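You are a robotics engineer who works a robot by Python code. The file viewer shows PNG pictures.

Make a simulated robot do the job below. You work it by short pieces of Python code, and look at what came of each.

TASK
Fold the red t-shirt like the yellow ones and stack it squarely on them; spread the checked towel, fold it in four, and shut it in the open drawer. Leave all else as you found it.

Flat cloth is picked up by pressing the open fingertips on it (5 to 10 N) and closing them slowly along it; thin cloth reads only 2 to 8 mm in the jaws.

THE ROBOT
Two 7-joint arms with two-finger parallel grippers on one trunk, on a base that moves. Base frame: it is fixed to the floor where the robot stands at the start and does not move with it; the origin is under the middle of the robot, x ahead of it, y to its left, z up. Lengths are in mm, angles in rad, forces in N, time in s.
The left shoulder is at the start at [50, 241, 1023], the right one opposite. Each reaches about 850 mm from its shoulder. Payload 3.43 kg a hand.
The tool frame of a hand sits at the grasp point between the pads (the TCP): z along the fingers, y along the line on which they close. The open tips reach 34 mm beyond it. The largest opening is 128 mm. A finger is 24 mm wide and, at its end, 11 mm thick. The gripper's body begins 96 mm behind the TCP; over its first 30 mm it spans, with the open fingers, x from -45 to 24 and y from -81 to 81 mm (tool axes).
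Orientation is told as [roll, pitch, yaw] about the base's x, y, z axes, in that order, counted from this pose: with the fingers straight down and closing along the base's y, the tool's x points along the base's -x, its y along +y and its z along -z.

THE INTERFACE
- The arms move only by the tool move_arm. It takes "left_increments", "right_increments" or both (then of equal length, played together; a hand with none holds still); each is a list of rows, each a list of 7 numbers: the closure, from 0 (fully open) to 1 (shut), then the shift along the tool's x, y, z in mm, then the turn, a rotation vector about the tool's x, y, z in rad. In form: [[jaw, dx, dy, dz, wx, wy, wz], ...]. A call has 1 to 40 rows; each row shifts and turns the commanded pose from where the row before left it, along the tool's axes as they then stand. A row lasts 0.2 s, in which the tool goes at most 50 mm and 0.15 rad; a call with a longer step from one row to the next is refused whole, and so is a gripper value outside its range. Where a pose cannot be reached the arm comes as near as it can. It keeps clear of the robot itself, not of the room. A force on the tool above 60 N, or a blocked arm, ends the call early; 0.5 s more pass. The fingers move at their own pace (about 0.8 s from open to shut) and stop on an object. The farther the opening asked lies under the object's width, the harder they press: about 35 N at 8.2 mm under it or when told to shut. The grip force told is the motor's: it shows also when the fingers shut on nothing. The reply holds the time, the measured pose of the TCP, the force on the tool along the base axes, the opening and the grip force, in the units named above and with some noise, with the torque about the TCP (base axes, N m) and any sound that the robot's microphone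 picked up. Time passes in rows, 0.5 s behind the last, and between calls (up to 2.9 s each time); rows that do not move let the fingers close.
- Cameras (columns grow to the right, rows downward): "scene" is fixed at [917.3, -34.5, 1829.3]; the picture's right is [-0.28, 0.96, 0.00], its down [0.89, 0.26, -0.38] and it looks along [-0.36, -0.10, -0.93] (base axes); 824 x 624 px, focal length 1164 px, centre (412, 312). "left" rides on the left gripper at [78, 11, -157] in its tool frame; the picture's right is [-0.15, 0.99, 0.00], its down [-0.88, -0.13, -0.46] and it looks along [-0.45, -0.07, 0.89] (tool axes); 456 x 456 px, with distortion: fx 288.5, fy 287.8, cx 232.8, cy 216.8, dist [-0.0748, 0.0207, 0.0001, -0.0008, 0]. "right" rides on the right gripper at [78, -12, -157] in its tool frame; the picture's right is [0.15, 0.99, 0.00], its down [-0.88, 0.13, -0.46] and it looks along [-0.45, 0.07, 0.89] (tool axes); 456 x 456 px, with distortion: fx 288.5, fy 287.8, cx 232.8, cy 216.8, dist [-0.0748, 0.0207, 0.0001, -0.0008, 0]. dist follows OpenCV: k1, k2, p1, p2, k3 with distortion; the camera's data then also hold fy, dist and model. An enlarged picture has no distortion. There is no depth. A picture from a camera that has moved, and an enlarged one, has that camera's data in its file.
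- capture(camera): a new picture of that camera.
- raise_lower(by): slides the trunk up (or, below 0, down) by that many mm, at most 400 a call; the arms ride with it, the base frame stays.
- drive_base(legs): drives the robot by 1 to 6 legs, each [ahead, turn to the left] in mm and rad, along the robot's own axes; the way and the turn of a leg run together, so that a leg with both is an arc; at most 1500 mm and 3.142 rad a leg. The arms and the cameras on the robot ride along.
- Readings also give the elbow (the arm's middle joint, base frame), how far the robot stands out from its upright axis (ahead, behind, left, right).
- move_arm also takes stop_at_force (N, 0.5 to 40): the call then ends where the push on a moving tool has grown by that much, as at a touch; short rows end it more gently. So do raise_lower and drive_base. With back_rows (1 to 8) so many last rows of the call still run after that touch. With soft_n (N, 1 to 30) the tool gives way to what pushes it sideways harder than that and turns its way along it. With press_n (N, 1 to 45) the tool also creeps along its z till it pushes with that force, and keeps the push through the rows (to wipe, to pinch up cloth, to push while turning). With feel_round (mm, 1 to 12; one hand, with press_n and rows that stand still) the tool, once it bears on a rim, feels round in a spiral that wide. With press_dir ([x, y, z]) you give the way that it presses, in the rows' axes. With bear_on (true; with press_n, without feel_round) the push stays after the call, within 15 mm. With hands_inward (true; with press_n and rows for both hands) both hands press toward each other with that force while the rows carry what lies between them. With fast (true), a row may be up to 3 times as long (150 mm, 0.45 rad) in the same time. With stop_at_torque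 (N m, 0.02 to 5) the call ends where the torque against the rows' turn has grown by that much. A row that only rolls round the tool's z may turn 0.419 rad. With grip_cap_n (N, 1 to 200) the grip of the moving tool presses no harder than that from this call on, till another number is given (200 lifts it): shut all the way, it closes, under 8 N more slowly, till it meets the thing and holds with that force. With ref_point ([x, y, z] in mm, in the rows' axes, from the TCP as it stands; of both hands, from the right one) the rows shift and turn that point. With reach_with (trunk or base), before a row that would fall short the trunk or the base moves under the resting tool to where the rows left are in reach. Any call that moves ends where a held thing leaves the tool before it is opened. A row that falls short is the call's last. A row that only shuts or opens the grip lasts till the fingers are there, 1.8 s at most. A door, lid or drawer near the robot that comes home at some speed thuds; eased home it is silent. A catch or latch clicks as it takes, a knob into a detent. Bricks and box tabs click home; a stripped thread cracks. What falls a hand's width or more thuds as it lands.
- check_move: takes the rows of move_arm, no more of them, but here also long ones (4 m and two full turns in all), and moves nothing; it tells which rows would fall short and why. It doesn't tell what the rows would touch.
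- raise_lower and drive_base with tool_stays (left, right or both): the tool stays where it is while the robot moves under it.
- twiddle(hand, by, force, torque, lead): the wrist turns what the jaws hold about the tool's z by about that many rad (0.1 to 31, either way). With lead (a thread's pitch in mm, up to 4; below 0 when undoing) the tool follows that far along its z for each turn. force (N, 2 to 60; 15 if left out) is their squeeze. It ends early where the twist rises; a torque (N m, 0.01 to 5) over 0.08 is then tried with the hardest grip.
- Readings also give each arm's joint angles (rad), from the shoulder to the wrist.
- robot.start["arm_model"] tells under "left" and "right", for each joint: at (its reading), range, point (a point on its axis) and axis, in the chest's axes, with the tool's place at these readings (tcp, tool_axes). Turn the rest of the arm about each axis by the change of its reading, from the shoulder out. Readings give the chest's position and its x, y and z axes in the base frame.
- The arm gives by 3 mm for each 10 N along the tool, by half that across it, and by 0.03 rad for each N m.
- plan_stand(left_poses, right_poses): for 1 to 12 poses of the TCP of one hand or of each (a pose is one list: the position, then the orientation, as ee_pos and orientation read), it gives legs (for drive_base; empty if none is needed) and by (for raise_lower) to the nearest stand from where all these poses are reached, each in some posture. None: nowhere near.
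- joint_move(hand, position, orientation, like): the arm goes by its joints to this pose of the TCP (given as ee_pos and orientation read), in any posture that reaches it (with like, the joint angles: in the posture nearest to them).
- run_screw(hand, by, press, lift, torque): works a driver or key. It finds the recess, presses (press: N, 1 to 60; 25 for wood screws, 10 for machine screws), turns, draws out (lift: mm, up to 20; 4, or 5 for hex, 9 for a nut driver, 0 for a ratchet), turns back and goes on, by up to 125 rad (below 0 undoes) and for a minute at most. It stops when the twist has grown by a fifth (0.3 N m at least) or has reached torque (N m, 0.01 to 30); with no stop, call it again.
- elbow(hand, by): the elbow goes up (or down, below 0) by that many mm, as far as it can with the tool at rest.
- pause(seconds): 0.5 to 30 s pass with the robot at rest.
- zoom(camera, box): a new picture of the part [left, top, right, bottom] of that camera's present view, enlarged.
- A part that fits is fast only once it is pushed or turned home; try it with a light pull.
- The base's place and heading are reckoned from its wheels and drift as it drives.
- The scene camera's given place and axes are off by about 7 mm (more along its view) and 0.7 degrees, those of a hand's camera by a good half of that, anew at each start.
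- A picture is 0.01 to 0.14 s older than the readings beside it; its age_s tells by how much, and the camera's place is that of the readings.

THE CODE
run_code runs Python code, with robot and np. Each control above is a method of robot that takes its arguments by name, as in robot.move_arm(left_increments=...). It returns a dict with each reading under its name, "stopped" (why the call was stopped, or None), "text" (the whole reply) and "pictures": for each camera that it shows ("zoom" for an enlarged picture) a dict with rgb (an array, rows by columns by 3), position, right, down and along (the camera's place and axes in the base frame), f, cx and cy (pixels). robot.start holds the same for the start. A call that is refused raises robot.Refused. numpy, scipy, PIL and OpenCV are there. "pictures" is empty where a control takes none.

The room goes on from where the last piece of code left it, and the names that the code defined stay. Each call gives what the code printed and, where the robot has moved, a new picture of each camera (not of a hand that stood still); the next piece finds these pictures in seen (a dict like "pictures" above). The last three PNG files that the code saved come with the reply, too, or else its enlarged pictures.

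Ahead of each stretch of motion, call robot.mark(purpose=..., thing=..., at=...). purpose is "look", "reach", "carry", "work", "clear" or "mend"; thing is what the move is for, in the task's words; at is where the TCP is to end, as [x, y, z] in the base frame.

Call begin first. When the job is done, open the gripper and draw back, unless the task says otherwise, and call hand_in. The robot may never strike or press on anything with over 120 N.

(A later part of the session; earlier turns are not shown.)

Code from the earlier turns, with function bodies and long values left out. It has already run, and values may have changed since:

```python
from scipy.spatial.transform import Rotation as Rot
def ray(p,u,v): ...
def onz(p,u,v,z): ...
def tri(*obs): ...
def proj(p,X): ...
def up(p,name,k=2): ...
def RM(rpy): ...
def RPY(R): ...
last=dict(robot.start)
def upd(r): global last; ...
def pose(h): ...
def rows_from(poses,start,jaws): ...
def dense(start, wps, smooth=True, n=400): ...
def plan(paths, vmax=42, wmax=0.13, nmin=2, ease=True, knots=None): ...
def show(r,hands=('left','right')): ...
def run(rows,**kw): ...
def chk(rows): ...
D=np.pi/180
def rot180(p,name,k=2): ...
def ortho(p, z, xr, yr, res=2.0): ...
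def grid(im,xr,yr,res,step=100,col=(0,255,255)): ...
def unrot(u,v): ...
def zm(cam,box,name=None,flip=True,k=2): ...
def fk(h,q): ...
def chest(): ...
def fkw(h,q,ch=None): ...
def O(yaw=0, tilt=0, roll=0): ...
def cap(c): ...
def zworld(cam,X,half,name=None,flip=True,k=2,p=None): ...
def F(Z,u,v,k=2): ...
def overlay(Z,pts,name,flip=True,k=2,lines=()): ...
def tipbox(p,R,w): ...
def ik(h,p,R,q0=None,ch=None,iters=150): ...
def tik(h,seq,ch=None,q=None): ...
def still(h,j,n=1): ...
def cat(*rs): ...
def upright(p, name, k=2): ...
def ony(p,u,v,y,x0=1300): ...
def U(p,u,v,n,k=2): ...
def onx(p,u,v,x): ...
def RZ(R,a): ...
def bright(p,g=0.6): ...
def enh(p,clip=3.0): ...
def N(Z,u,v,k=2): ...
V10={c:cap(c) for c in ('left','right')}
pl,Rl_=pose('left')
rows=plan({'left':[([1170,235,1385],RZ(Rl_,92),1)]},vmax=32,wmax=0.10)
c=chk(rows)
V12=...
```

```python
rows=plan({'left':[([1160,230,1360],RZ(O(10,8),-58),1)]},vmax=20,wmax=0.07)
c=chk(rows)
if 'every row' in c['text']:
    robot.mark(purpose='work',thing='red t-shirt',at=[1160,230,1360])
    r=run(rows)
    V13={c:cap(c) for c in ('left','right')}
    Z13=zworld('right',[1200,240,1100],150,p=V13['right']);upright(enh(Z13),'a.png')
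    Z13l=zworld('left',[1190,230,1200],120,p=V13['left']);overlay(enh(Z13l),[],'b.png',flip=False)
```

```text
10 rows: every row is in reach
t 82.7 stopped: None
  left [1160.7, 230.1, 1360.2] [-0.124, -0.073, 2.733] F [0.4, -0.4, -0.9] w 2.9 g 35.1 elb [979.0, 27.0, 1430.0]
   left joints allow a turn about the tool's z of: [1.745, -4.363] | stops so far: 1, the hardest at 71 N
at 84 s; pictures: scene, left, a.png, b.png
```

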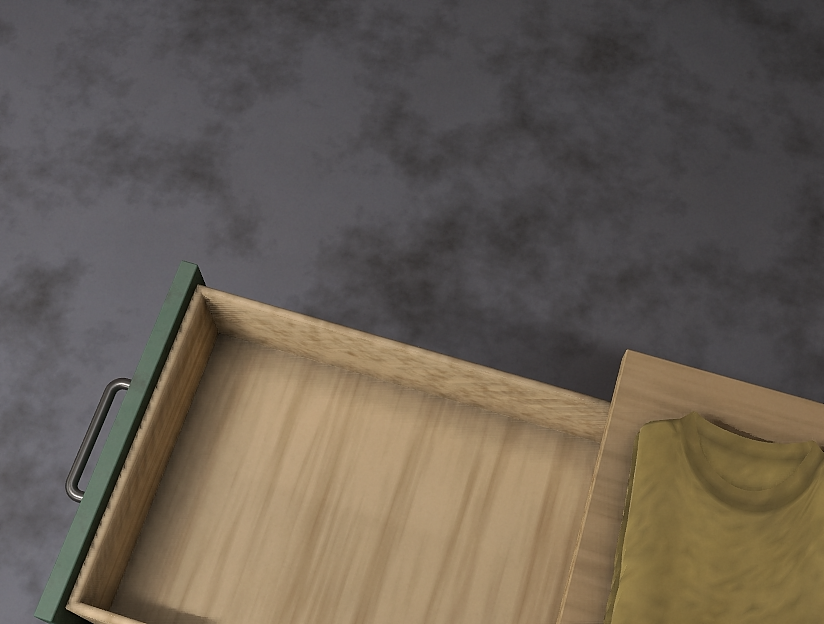

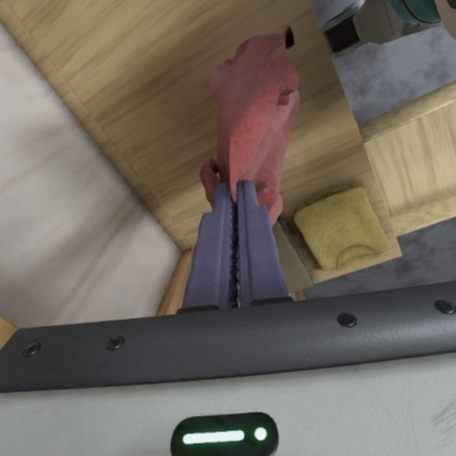

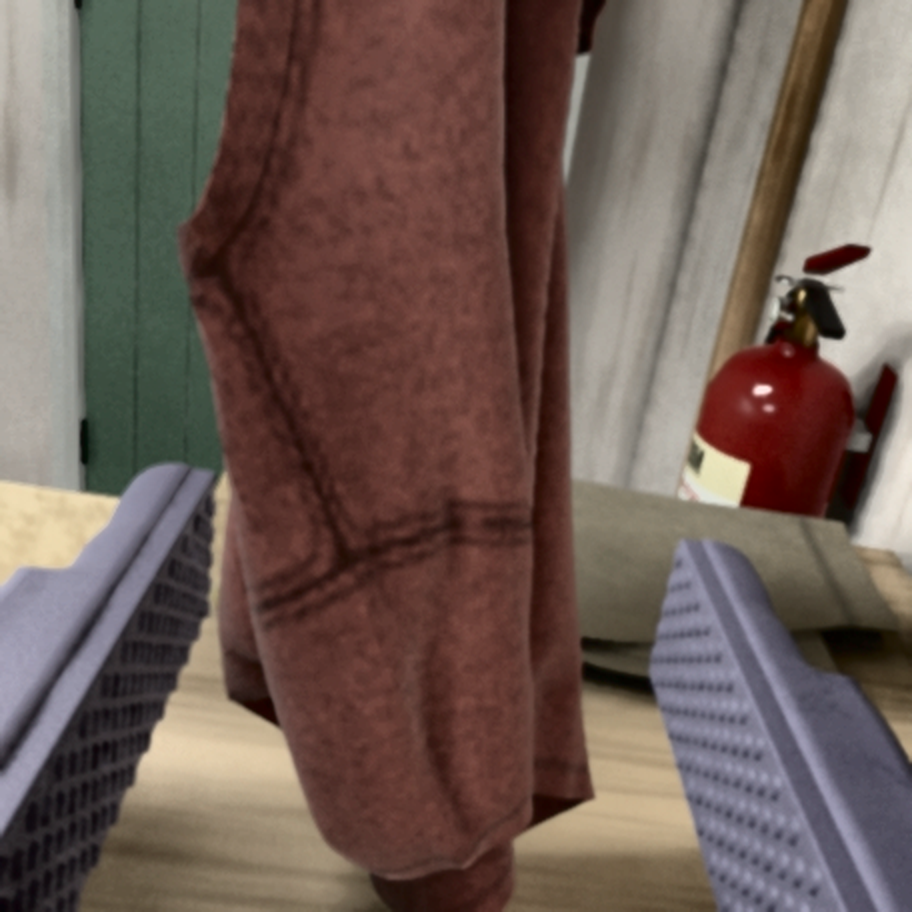

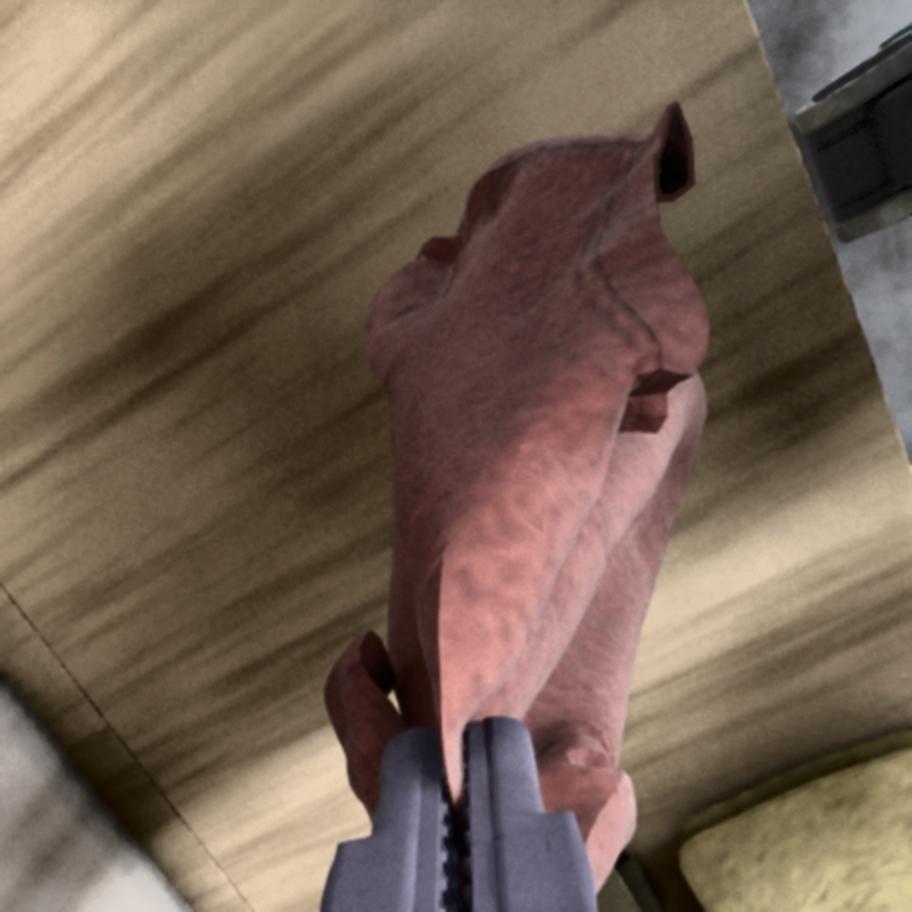

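```python
print('collar tip',tri(N(Z13l,675,103),N(Z13,181,235)))
for uv in [(600,137),(560,138),(520,148),(490,170),(465,215)]: print(uv,tri(N(Z13l,*uv),N(Z13,342,555)),tri(N(Z13l,*uv),N(Z13,455,520)))
for x in (1190,1210): print([onx(*N(Z13,*uv),x) for uv in [(342,555),(258,610),(530,522),(420,880)]])
Z=zworld('right',[1200,215,1020],75,p=V13['right']);upright(enh(Z),'a.png');Z13b=Z
```

```text
collar tip (array([1231.1,  146.9, 1170.3]), [4.8, 4.8])
(600, 137) (array([1237. ,  182.8, 1079.9]), [22.6, 22.6]) (array([1240. ,  199.7, 1099.9]), [39.3, 39.3])
(560, 138) (array([1243.6,  188.4, 1082.6]), [17.1, 17.1]) (array([1245.6,  204.9, 1101.1]), [33.8, 33.8])
(520, 148) (array([1248.2,  194.7, 1084.7]), [10.9, 10.9]) (array([1249.4,  210.7, 1101.7]), [27.7, 27.7])
(490, 170) (array([1248.4,  200.4, 1085. ]), [5.2, 5.2]) (array([1248.9,  216.4, 1100.9]), [22.2, 22.2])
(465, 215) (array([1242.5,  207.4, 1082.7]), [1.9, 1.9]) (array([1242.3,  223.5, 1097.7]), [15.6, 15.6])
[array([1190. ,  204.3, 1056. ]), array([1190. ,  175.6, 1029.4]), array([1190. ,  269.4, 1078. ]), array([1190. ,  250.9,  906.9])]
[array([1210. ,  204.8, 1066.1]), array([1210. ,  177.5, 1040.8]), array([1210. ,  266.6, 1087. ]), array([1210. ,  249.1,  924.3])]
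at 85 s; pictures: a.png
```

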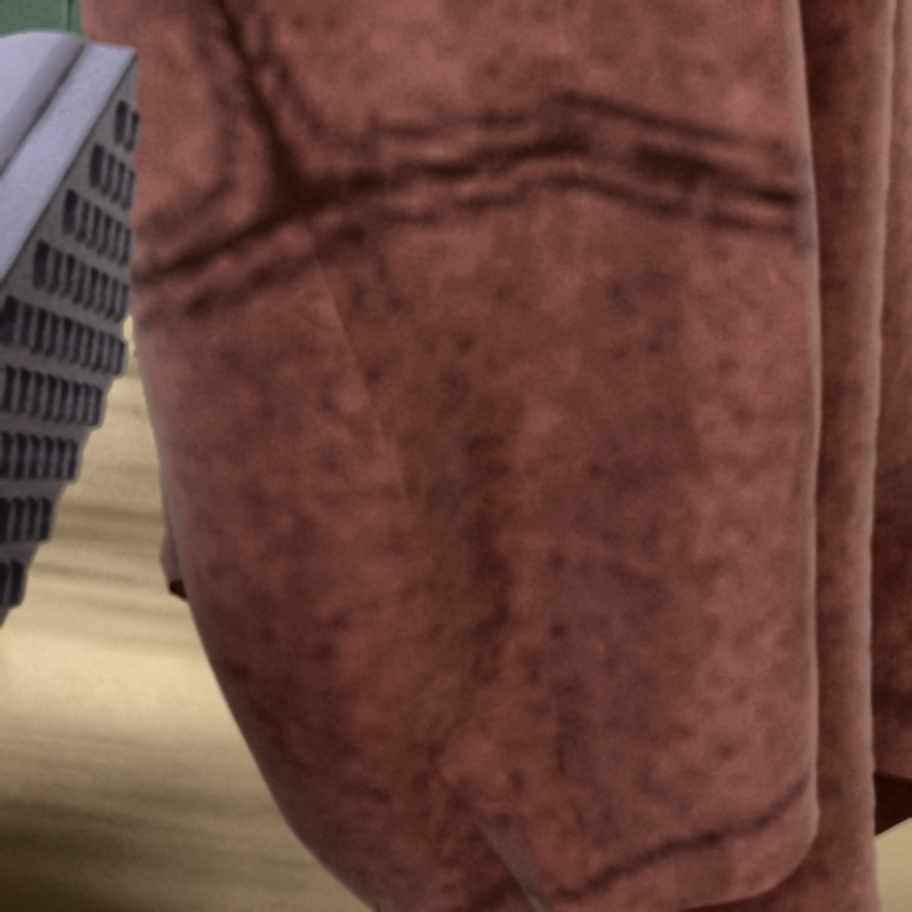

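```python
RR=O(-100,-80);dz=RR[:,2];J=np.array([1240,205,1081.])
rows=plan({'right':[(J-105*dz,RR,0.42)]},vmax=30)
c=chk(rows)
if 'every row' in c['text']:
    robot.mark(purpose='reach',thing='red t-shirt',at=J.tolist())
    r=run(rows)
    V14={c:cap(c) for c in ('left','right')}
    Z14=zworld('right',J,75,p=V14['right']);overlay(enh(Z14),[J],'a.png',flip=False,lines=tipbox(J-8*dz,RR,74))
    Z14l=zworld('left',J,110,p=V14['left']);overlay(enh(Z14l),[J],'b.png',flip=False,lines=tipbox(J-8*dz,RR,74)+tipbox(*pose('right'),74))
```

```text
6 rows: every row is in reach
t 86.8 stopped: None
  right [1340.5, 183.3, 1099.3] [0.026, 1.401, -0.178] F [2.6, -0.5, -2.2] w 73.6 g 0.1 elb [1799.0, -52.0, 1181.0]
   right joints allow a turn about the tool's z of: [4.712, -1.745] | stops so far: 1, the hardest at 71 N
at 87 s; pictures: scene, right, a.png, b.png
```

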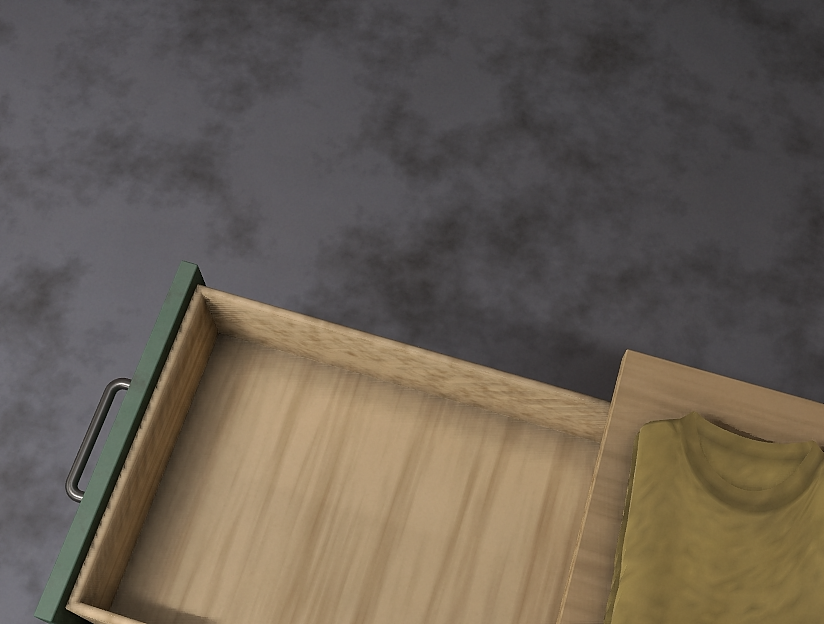

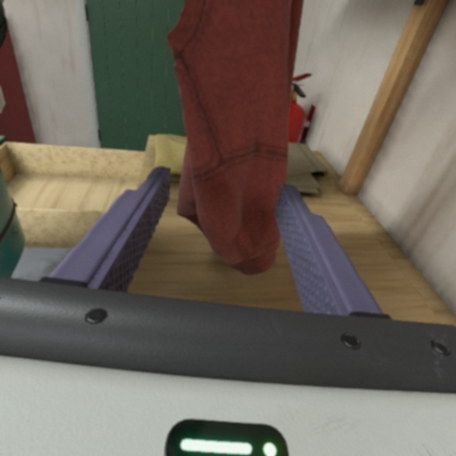

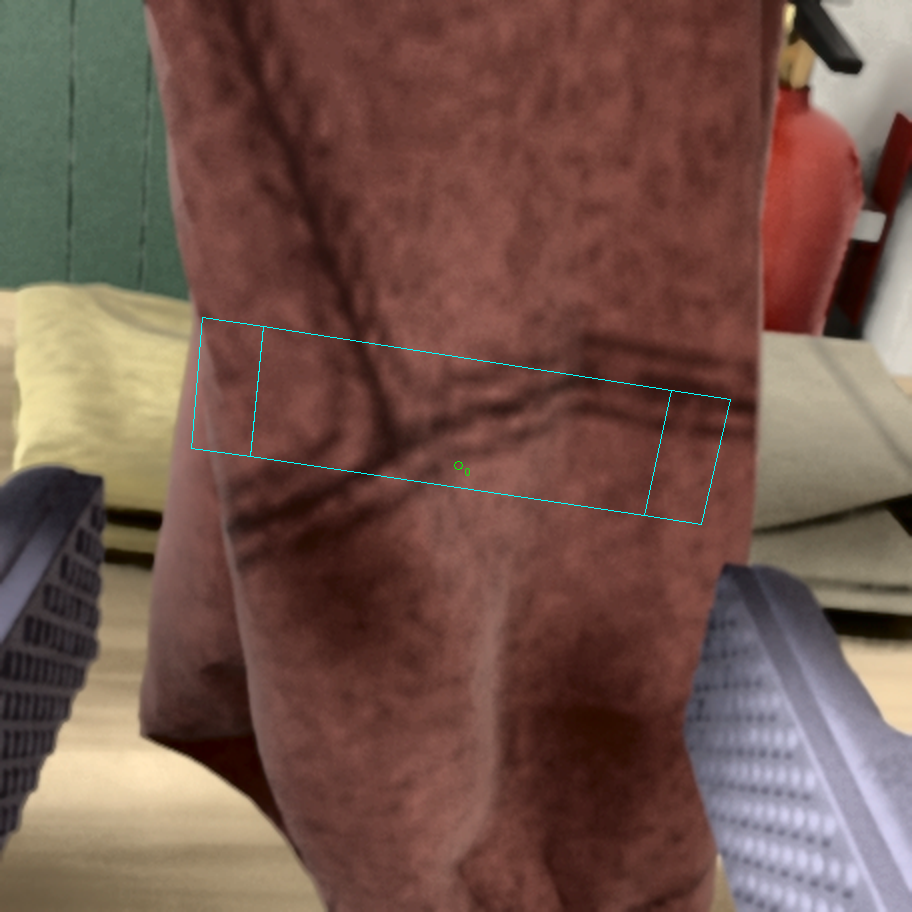

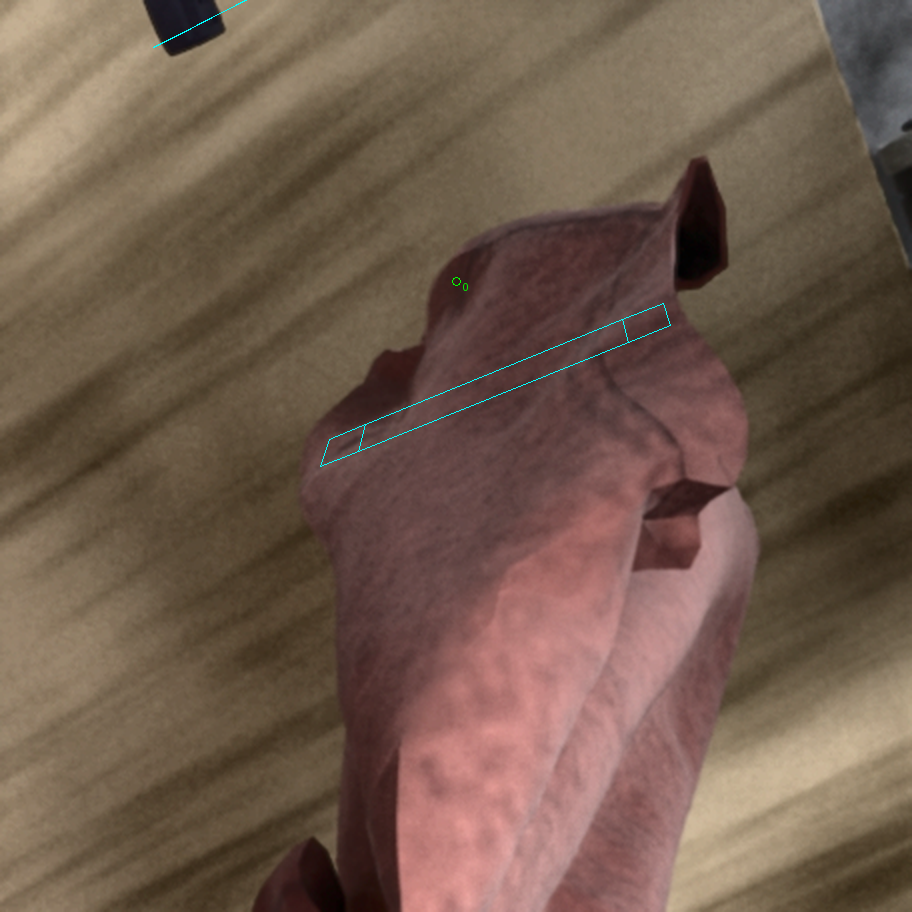

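```python
for n,a,b in [('junction',(388,452),(296,200)),('kink',(582,342),(570,98)),('wall edge',(752,410),(795,203)),('robot edge',(230,530),(135,280))]:
    print(n,tri(N(Z14,*a),N(Z13b,*b)))
# calibration check of the hand cameras: where the own finger tips show
Zc=zm('right',[130,130,330,330]);p,R=pose('right');overlay(Zc,[],'a.png',flip=False,lines=tipbox(p,R,last['right_gripper_width']))
Zc2=zm('left',[190,150,280,240]);p,R=pose('left');overlay(Zc2,[],'b.png',flip=False,lines=tipbox(p,R,last['left_gripper_width']))
```

```text
junction (array([1257.7,  188.8, 1092.5]), [0.6, 0.6])
kink (array([1233.5,  224. , 1101.8]), [0.2, 0.2])
wall edge (array([1232.5,  257.9, 1090.4]), [0.5, 0.5])
robot edge (array([1248.4,  166.8, 1072.5]), [0.7, 0.7])
at 87 s; pictures: a.png, b.png
```

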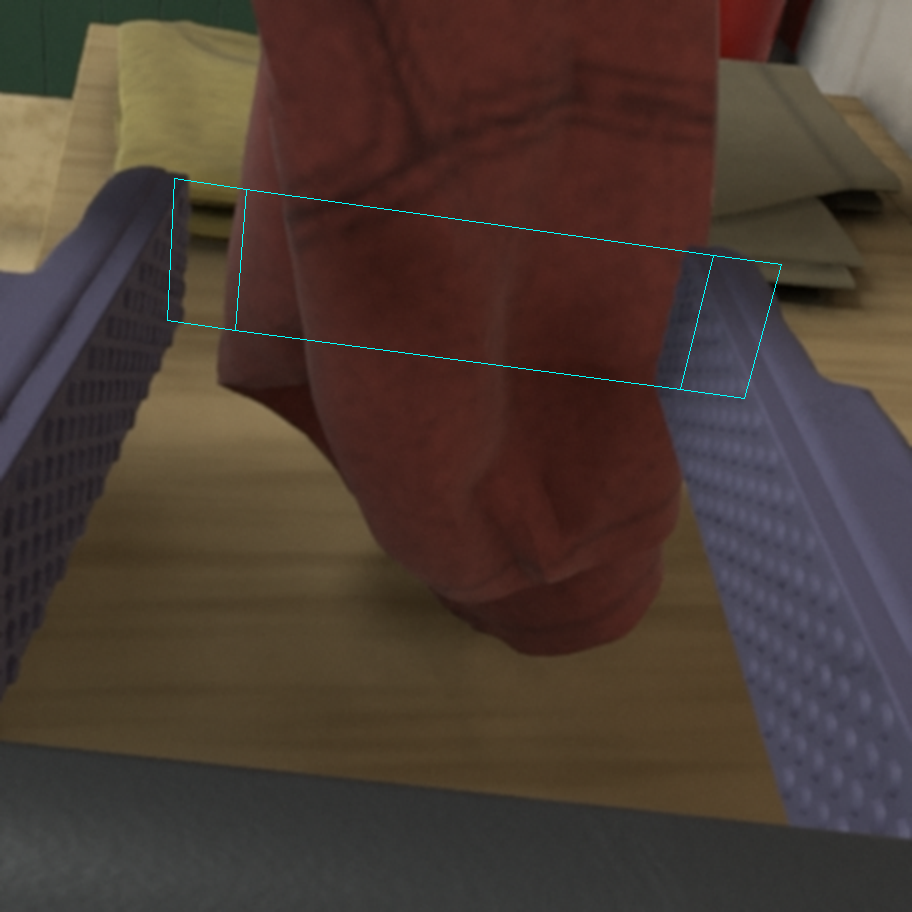

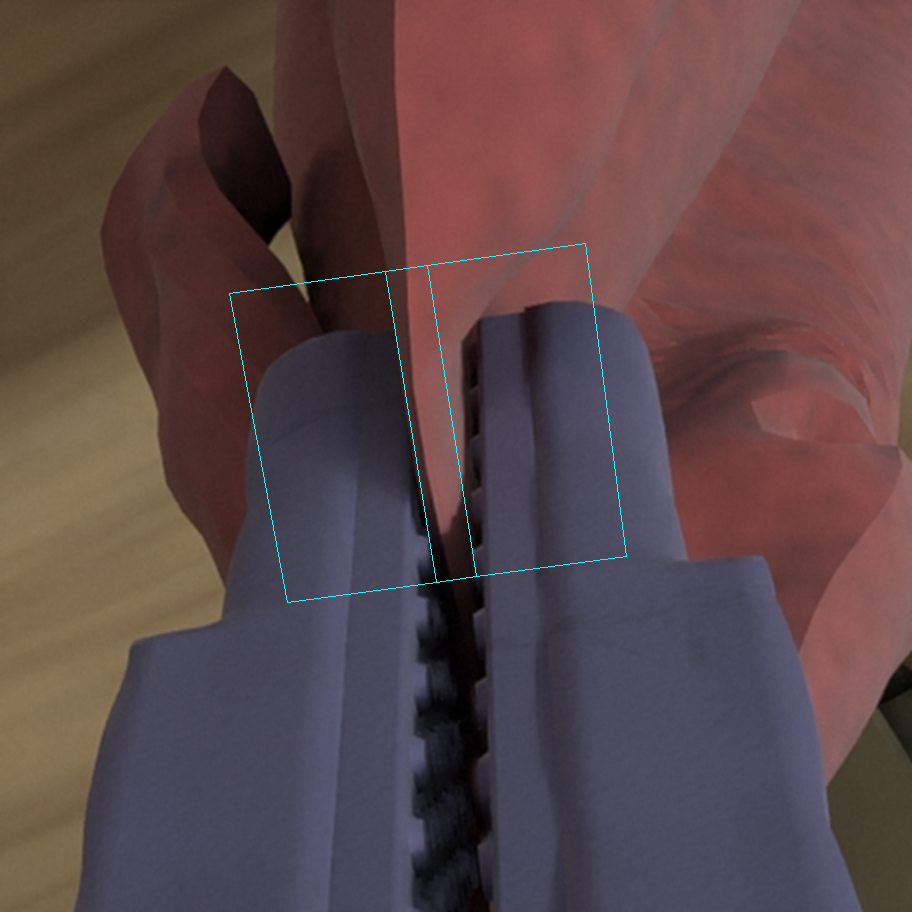

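```python
RR=O(-96,-80);dz=RR[:,2];J=np.array([1258,194,1090.]);G=J-7*dz
robot.mark(purpose='reach',thing='red t-shirt',at=G.tolist())
rows=plan({'right':[(J-60*dz,RR,0.45),(G,RR,0.45)]},vmax=22)
r=run(cat(rows,still('right',0.75),still('right',1)),grip_cap_n=35)
V15={c:cap(c) for c in ('left','right')}
Z=zworld('right',J,75,p=V15['right']);overlay(enh(Z),[],'a.png',flip=False)
Z=zworld('left',J,100,p=V15['left']);overlay(enh(Z),[],'b.png',flip=False)
```

```text
t 94.0 stopped: None
  right [1264.7, 193.1, 1091.4] [-0.028, 1.396, -0.171] F [3.2, -0.2, -1.5] w 3.1 g 5.5 elb [1763.0, 37.0, 1189.0]
   right joints allow a turn about the tool's z of: [5.585, -2.443] | stops so far: 1, the hardest at 71 N
at 94 s; pictures: scene, right, a.png, b.png
```

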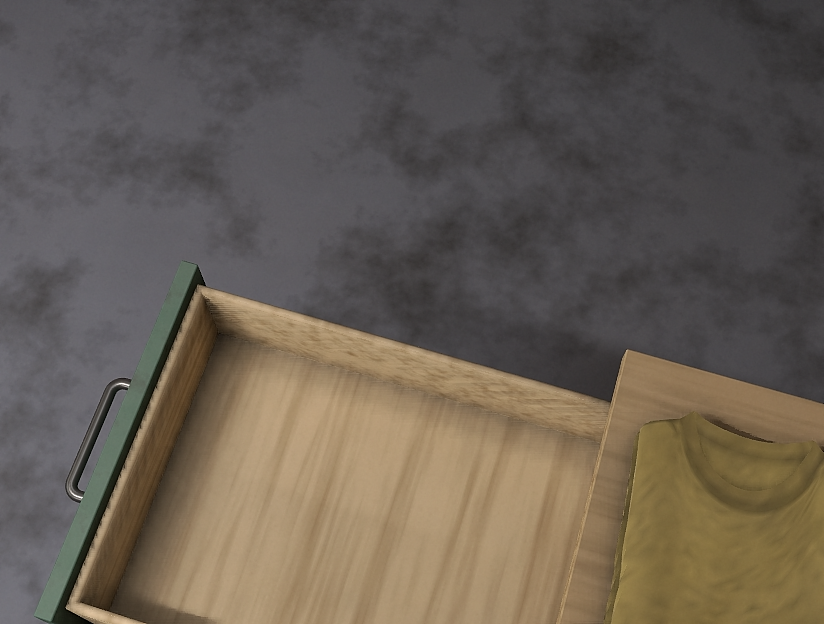

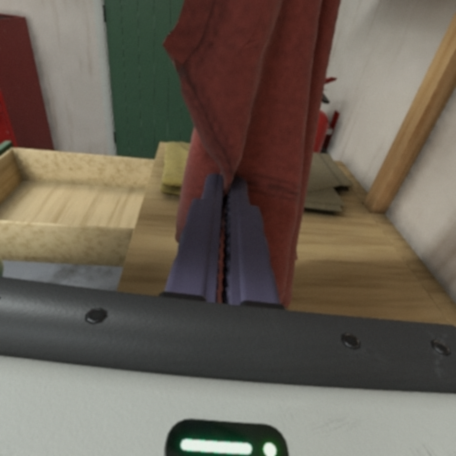

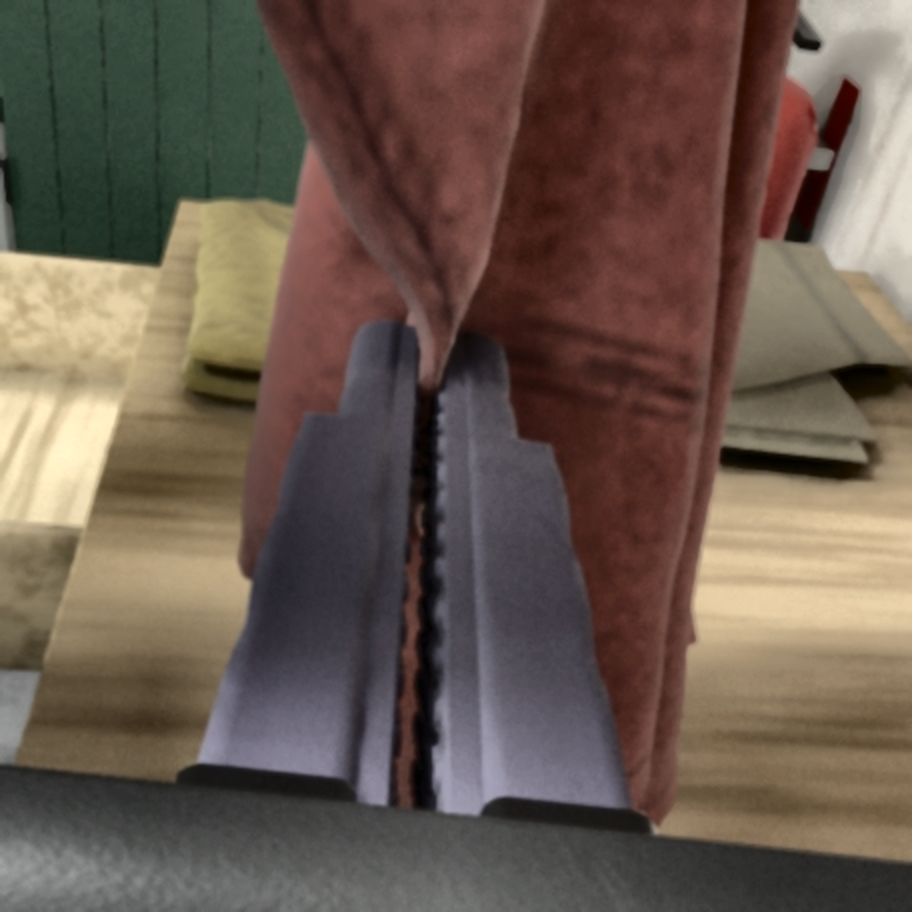

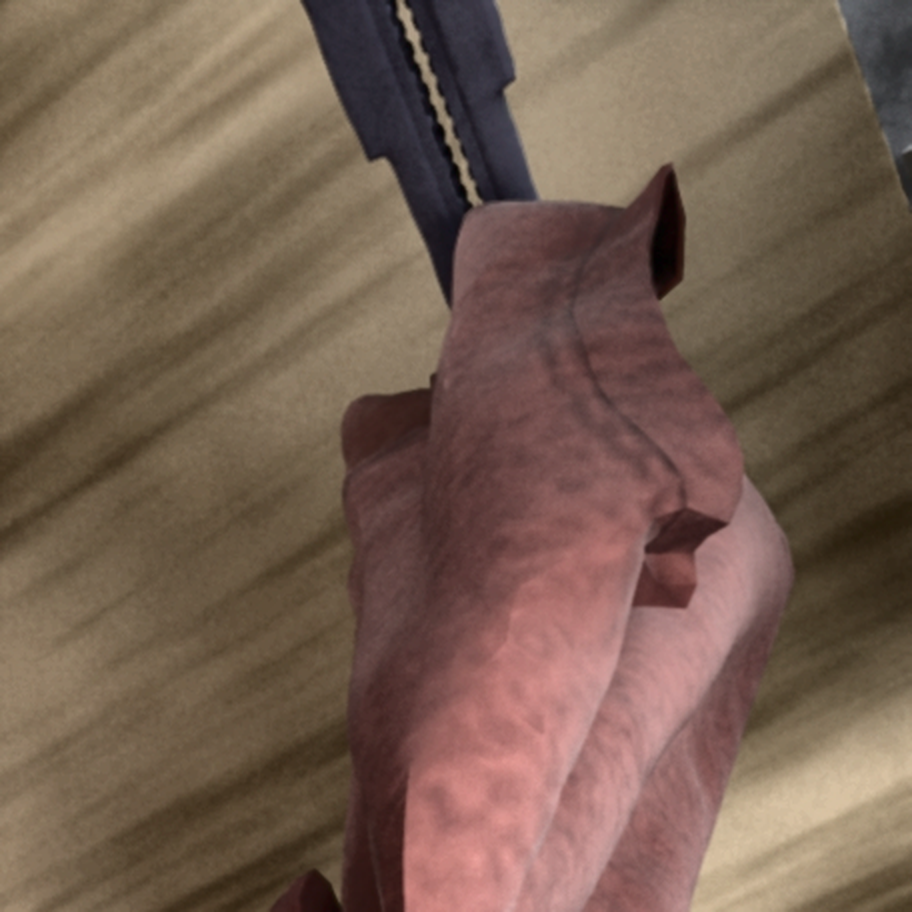

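```python
r=run(still('right',1,4),grip_cap_n=30)
def pinch(h,d=24): p,R=pose(h);return p+d*R[:,2]
def tcp(q,R,d=24): return np.array(q,float)-d*R[:,2]
def slerp(A,B,s): return A@Rot.from_rotvec(s*Rot.from_matrix(A.T@B).as_rotvec()).as_matrix()
def unit(v): v=np.array(v,float);return v/np.linalg.norm(v)
def hand_pts(p,R):
    # rough hull of gripper, camera and wrist
    L=[[x,y,z] for x in (-45,24) for y in (-85,85) for z in (-96,-126,-165)]+[[x,y,z] for x in (55,105) for y in (-35,35) for z in (-135,-200)]+[[x,y,z] for x,y in ((55,0),(-55,0),(0,55),(0,-55)) for z in (-180,-236,-290)]
    return p+np.array(L)@R.T
def replay(h,rows):
    p,R=pose(h);out=[]
    for w in rows:
        p=p+R@np.array(w[1:4]);R=R@Rot.from_rotvec(w[4:7]).as_matrix();out.append((p,R))
    return out
def clear(rows):
    for h,v in rows.items():
        top=-1e9;low=1e9
        for p,R in replay(h,v):
            Q=hand_pts(p,R);m=(Q[:,1]+(Q[:,0]-1300)*0.035>335)
            if m.any(): top=max(top,Q[m,2].max())
            low=min(low,Q[:,2].min())
        print(h,'highest under the shelf %.0f (shelf 1423), lowest body %.0f'%(top,low))
    if len(rows)==2:
        A=replay('left',rows['left']);B=replay('right',rows['right'])
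        print('hand gap',np.array([np.linalg.norm(hand_pts(*a)[:,None]-hand_pts(*b)[None],axis=2).min() for a,b in zip(A,B)]).min())
        print('pinch dist',np.array([np.linalg.norm(a[0]+24*a[1][:,2]-b[0]-24*b[1][:,2]) for a,b in zip(A,B)]))
pl,pr=pinch('left'),pinch('right');print(pl,pr,np.linalg.norm(pl-pr))
RL0=pose('left')[1];RR0=pose('right')[1];RLf=O(178,-30);RRf=O(-28,0,78)
keys=[([1120,205,1335],[.62,.15,-.77],.25),([1060,180,1325],[.68,.52,-.52],.5),([995,170,1305],[.45,.86,-.24],.75),([945,175,1285],[.035,1,0],1)]
pL=[];pR=[]
for q,u,s in keys:
    a=slerp(RL0,RLf,s);b=slerp(RR0,RRf,s);pL.append((tcp(q,a),a,1));pR.append((tcp(np.array(q)+256*unit(u),b),b,1))
rows=plan({'left':pL,'right':pR},vmax=26,wmax=0.11);clear(rows);tik('left',pL);tik('right',pR);c=chk(rows)
```

```text
t 94.9 stopped: None
  right [1264.7, 193.1, 1091.4] [-0.03, 1.396, -0.173] F [3.2, -0.2, -1.5] w 2.6 g 34.6 elb [1763.0, 37.0, 1189.0]
   right joints allow a turn about the tool's z of: [5.585, -2.443] | stops so far: 1, the hardest at 71 N
[1160.2  233.6 1336.7] [1241.3  196.5 1087.2] 264.88501240325746
left highest under the shelf -1000000000 (shelf 1423), lowest body 1366
right highest under the shelf 1407 (shelf 1423), lowest body 1066
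hand gap 124.1158789548393
pinch dist [263.4 260.6 257.9 256.5 256.  255.6 254.6 254.5 255.5 256.7 257.1 257.3 257.3 257.  255.9 254.8 254.3 254.4 254.9 255.4 255.8 256. ]
left [1118.4  199.9 1358.4] [2.89, 0.41, -2.06, 1.28, -0.6, 1.86, -0.69] err 0 0.00 elbow [ 911.1  -22.2 1431.7]
left [1057.4  172.5 1347.6] [2.91, 0.7, -1.91, 1.53, -0.74, 1.87, -0.13] err 0 0.00 elbow [ 831.9  -39.2 1393. ]
left [ 992.7  160.  1326.7] [2.91, 0.95, -1.81, 1.73, -0.9, 1.92, 0.35] err 0 0.00 elbow [ 775.5  -51.6 1341. ]
left [ 944.2  163.  1305.8] [2.91, 1.11, -1.78, 1.86, -1.04, 1.95, 0.78] err 0 0.00 elbow [ 747.3  -60.5 1301.4]
right [1301.5  238.2 1143.6] [2.16, 1.09, -2.07, 2.21, -0.13, 0.35, -1.66] err 0 0.00 elbow [1767.2   12.3 1232.7]
right [1255.7  305.5 1198.5] [2.23, 0.82, -2.01, 1.98, -0.23, 0.28, -1.74] err 0 0.00 elbow [1715.6   59.  1283. ]
right [1131.3  380.5 1249.7] [2.24, 0.33, -1.97, 1.56, -0.33, 0.18, -1.81] err 0 0.00 elbow [1587.6  117.8 1331.5]
right [ 974.3  419.1 1290. ] [2.22, -0.23, -1.99, 0.92, -0.42, 0.22, -1.89] err 0 0.00 elbow [1415.9  125.3 1325.2]
22 rows: every row is in reach
at 95 s; pictures: scene
```

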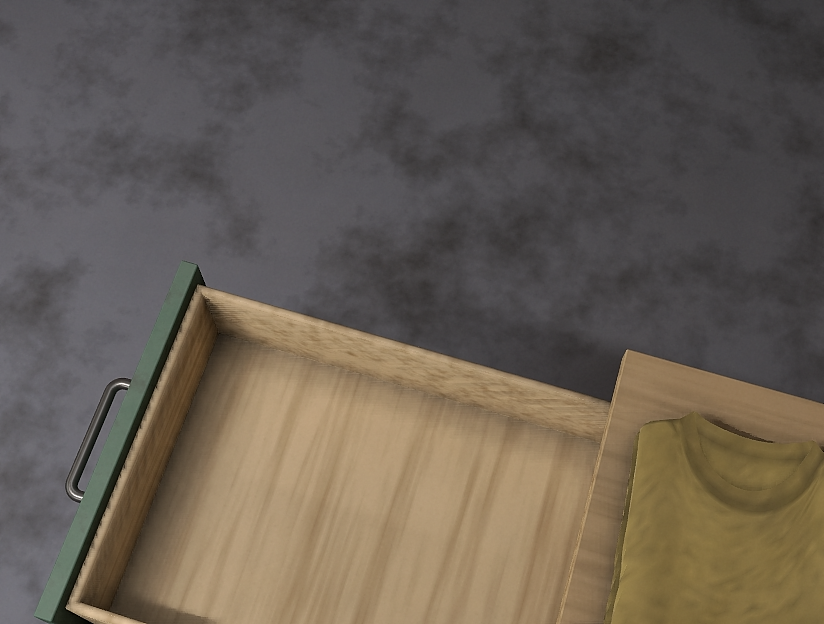

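```python
keys[-1]=([950,175,1278],[.035,1,0],1)
pL=[];pR=[]
for q,u,s in keys:
    a=slerp(RL0,RLf,s);b=slerp(RR0,RRf,s);pL.append((tcp(q,a),a,1));pR.append((tcp(np.array(q)+256*unit(u),b),b,1))
rows=plan({'left':pL,'right':pR},vmax=24,wmax=0.10);clear(rows)
robot.mark(purpose='work',thing='red t-shirt',at=pR[-1][0].tolist())
r=run(rows);print(r['left_joint angles'],r['right_joint angles'])
V16={c:cap(c) for c in ('left','right')};upright(V16['left'],'l.png');upright(V16['right'],'r.png')
```

```text
left highest under the shelf -1000000000 (shelf 1423), lowest body 1359
right highest under the shelf 1400 (shelf 1423), lowest body 1066
hand gap 124.11587895483918
pinch dist [263.6 261.  258.4 256.8 256.1 256.  255.2 254.5 254.6 255.5 256.6 257.1 257.3 257.3 257.2 256.7 255.4 254.5 254.2 254.2 254.6 255.3 255.8 256. ]
t 100.2 stopped: None
  left [948.8, 163.9, 1299.9] [-0.009, 0.52, -1.646] F [-0.2, -0.7, -0.6] w 2.9 g 35.2 elb [747.1, -44.0, 1295.0]
  right [979.0, 417.6, 1282.4] [1.361, 0.002, 1.051] F [2.1, 0.2, -2.0] w 2.6 g 35.2 elb [1424.0, 128.0, 1326.0]
   left joints allow a turn about the tool's z of: [3.84, -2.094] | right joints allow a turn about the tool's z of: [0.873, -1.571] | stops so far: 1, the hardest at 71 N
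[2.777, 1.121, -1.621, 1.885, -1.072, 1.991, 0.829] [2.213, -0.201, -1.99, 0.976, -0.454, 0.187, -1.873]
at 100 s; pictures: scene, right, left, l.png, r.png
```

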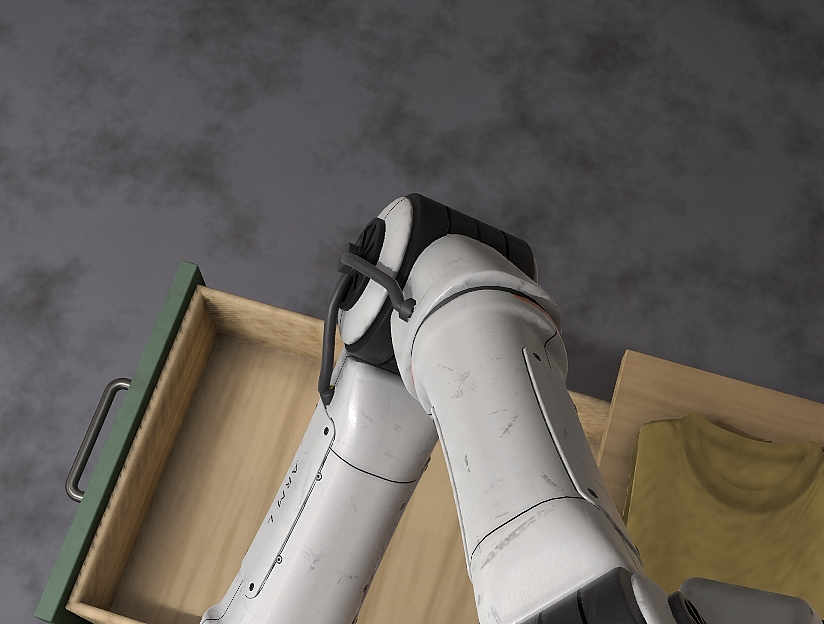

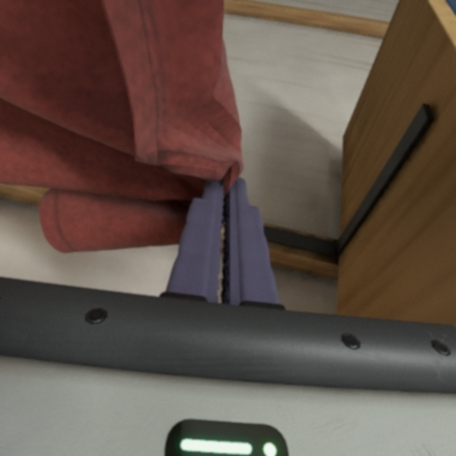

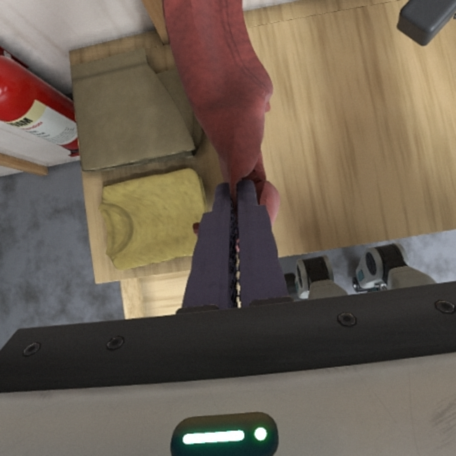

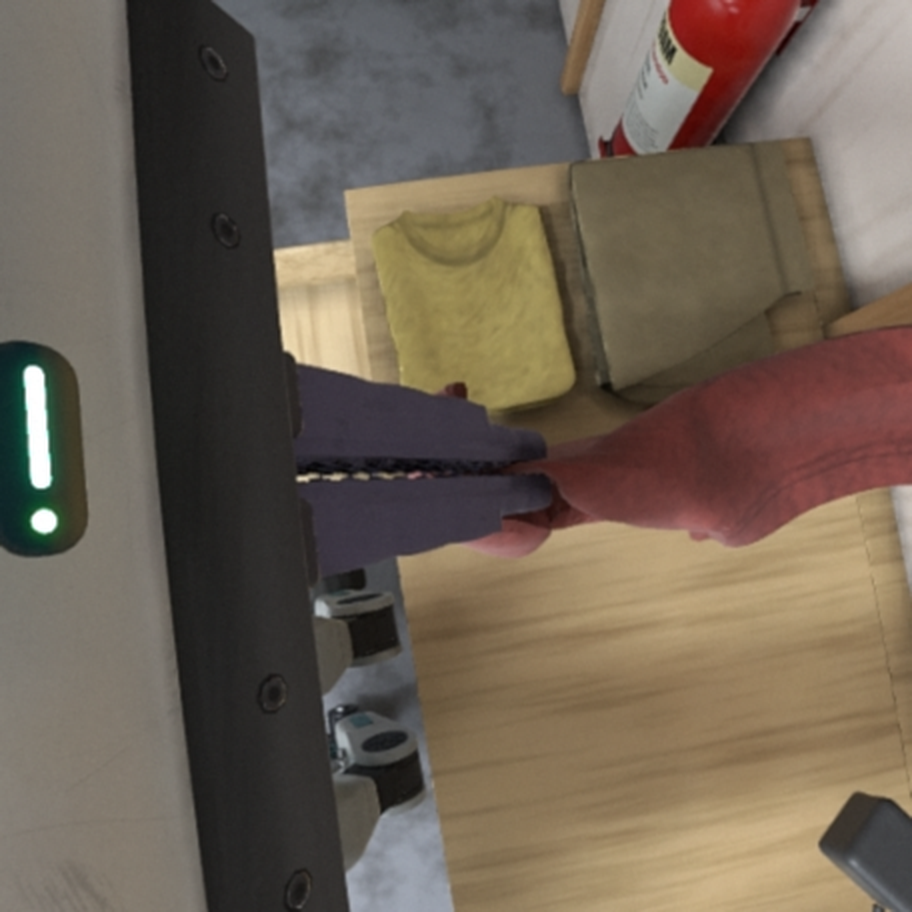

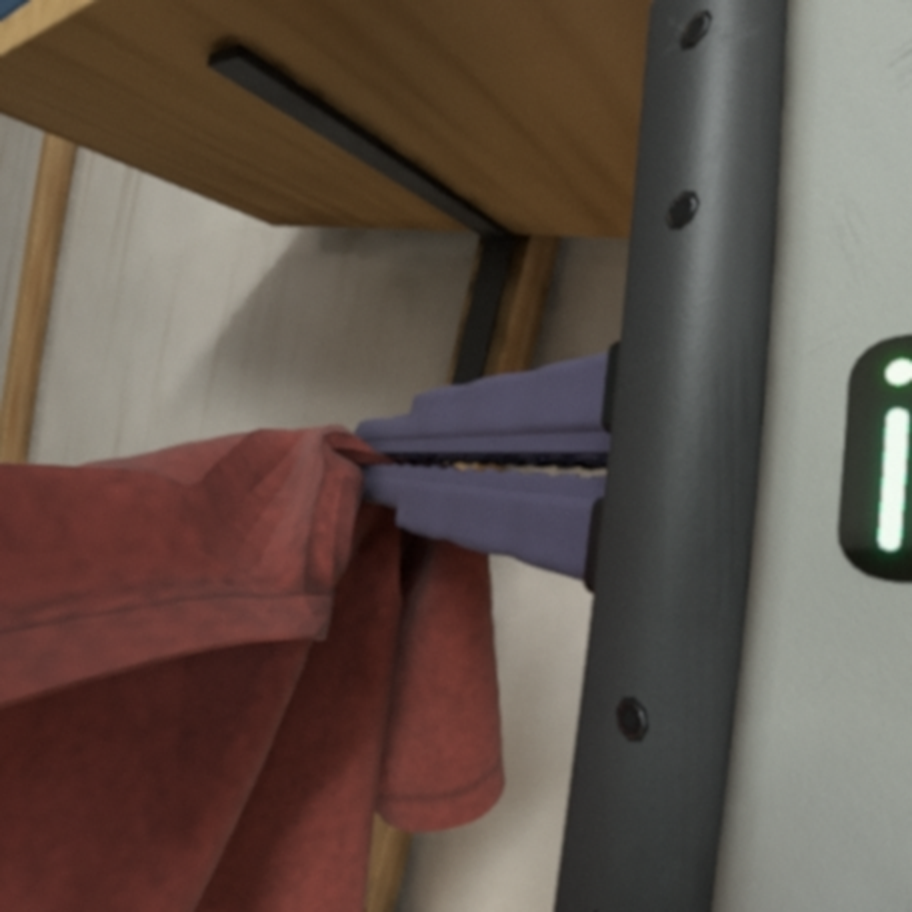

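```python
EX=np.array([np.cos(-2*D),np.sin(-2*D),0]);EY=np.array([-np.sin(-2*D),np.cos(-2*D),0]);EZ=np.array([0,0,1.])
RL0=pose('left')[1];RR0=pose('right')[1];RLf=O(178,-3,-12);RRf=O(-5,0,38)
keys=[([975,178,1228],.06,260),([1100,180,1110],.35,263),([1270,177,965],.7,264),([1415,172,868],1,264)]
pL=[];pR=[]
for q,s,d in keys:
    a=slerp(RL0,RLf,s);b=slerp(RR0,RRf,s);pL.append((tcp(q,a),a,1));pR.append((tcp(np.array(q)+d*EY,b),b,1))
rows=plan({'left':pL,'right':pR},vmax=28,wmax=0.10);clear(rows);tik('left',pL);tik('right',pR);c=chk(rows)
```

```text
left highest under the shelf -1000000000 (shelf 1423), lowest body 965
right highest under the shelf 1393 (shelf 1423), lowest body 910
hand gap 59.76434192989934
pinch dist [254.9 257.7 260.1 261.1 261.8 262.3 262.6 262.9 263.1 263.3 263.5 263.6 263.8 263.9 263.9 264.  264.  264.  264.1 264.1 264.  264.  264. ]
left [ 974.6  166.7 1249.1] [2.73, 1.14, -1.65, 2.06, -1.07, 1.89, 0.94] err 0 0.00 elbow [ 742.9  -38.9 1285.7]
left [1101.3  171.5 1132.4] [2.55, 0.77, -1.76, 2.26, -1.09, 1.55, 1.38] err 0 0.00 elbow [ 817.9   34.8 1346.5]
left [1273.2  172.2  988.3] [2.23, 0.03, -1.89, 1.95, -1.19, 1.28, 1.7] err 0 0.00 elbow [1030.4  141.6 1338.9]
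left [1419.9  170.4  891.4] [1.59, -0.37, -1.7, 1.27, -1.54, 1.65, 1.65] err 16 0.06 elbow [1153.4  171.8 1156. ]
right [1004.5  426.7 1234. ] [2.13, -0.11, -1.98, 1.08, -0.49, 0.16, -1.95] err 0 0.00 elbow [1451.6  145.7 1308.9]
right [1129.1  434.5 1120.5] [1.94, 0.24, -1.92, 1.32, -0.61, 0.37, -2.21] err 0 0.00 elbow [1559.1  167.  1257.5]
right [1297.   436.   980.4] [1.72, 0.54, -1.89, 1.31, -0.67, 0.73, -2.6] err 0 0.00 elbow [1647.1  151.2 1188. ]
right [1438.9  434.   886.9] [1.6, 0.62, -1.93, 1.05, -0.7, 1.05, -2.92] err 0 0.00 elbow [1669.8  139.7 1152.7]
23 rows: left hand would fall short: row 20, 22, 23 (row 20: the arm would meet the robot's body; short by 10.0 mm and 0.017 rad; no clear posture reaches the last pose from here; it does with the tool turned by [0.175, -0.192, -0.052] rad about the base axes; with reach_with the robot looks for a place from which the rows are in reach)
at 103 s; pictures: scene
```

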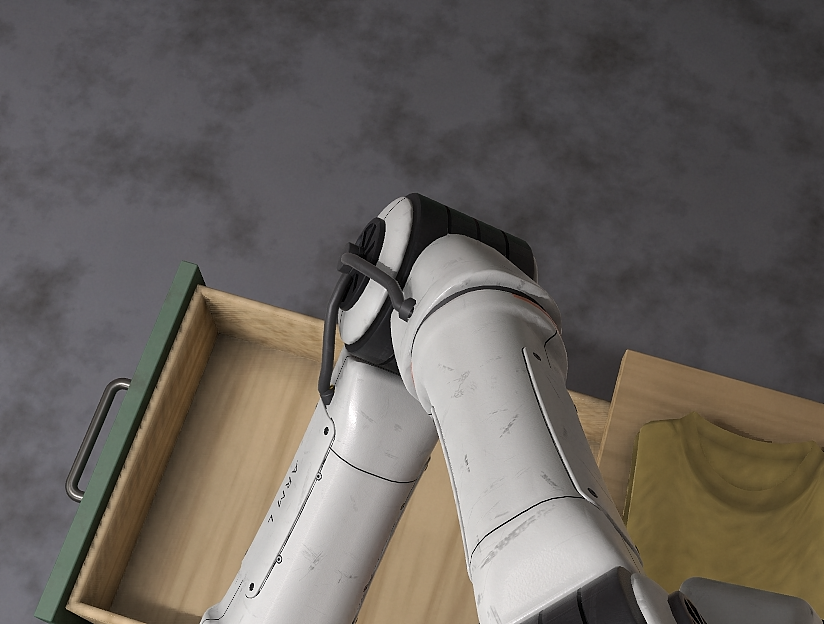

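```python
RLf=O(178,-5,3);RRf=O(-8,0,36)
keys=[([975,178,1228],.06,260),([1100,182,1110],.35,263),([1265,182,965],.7,264),([1405,180,868],1,264)]
def lay(keys):
    pL=[];pR=[]
    for q,s,d in keys:
        a=slerp(RL0,RLf,s);b=slerp(RR0,RRf,s);pL.append((tcp(q,a),a,1));pR.append((tcp(np.array(q)+d*EY,b),b,1))
    return {'left':pL,'right':pR}
c=chk(plan(lay(keys+[([1400,180,832],1,264)]),vmax=28,wmax=0.10))
if 'every row' in c['text']:
    rows=plan(lay(keys),vmax=26,wmax=0.10);clear(rows)
    robot.mark(purpose='work',thing='red t-shirt',at=lay(keys)['right'][-1][0].tolist())
    r=run(rows);print(r['left_joint angles'],r['right_joint angles'])
    V17={c:cap(c) for c in ('left','right')};up(V17['left'],'l.png');rot180(V17['right'],'r.png')
```

```text
27 rows: every row is in reach
left highest under the shelf -1000000000 (shelf 1423), lowest body 979
right highest under the shelf 1393 (shelf 1423), lowest body 915
hand gap 67.56534710382104
pinch dist [254.8 257.4 260.  261.1 261.8 262.3 262.6 262.8 263.  263.2 263.4 263.5 263.7 263.8 263.9 264.  264.  264.  264.  264.  264.  264.  264.  264. ]
t 108.6 stopped: None
  left [1405.2, 176.8, 893.3] [0.052, 0.085, -1.646] F [-0.3, 0.1, -0.5] w 2.9 g 34.5 elb [1115.0, 173.0, 1245.0]
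  right [1429.2, 443.4, 889.6] [0.63, -0.005, 1.393] F [1.4, -0.3, -1.8] w 2.6 g 35.3 elb [1661.0, 145.0, 1162.0]
   left joints allow a turn about the tool's z of: [4.712, -1.047] | right joints allow a turn about the tool's z of: [6.109, -0.175] | stops so far: 1, the hardest at 71 N
[1.913, -0.241, -1.936, 1.567, -1.302, 1.103, 1.658] [1.641, 0.59, -1.979, 1.066, -0.709, 0.993, -2.834]
at 109 s; pictures: scene, right, left, l.png, r.png
```

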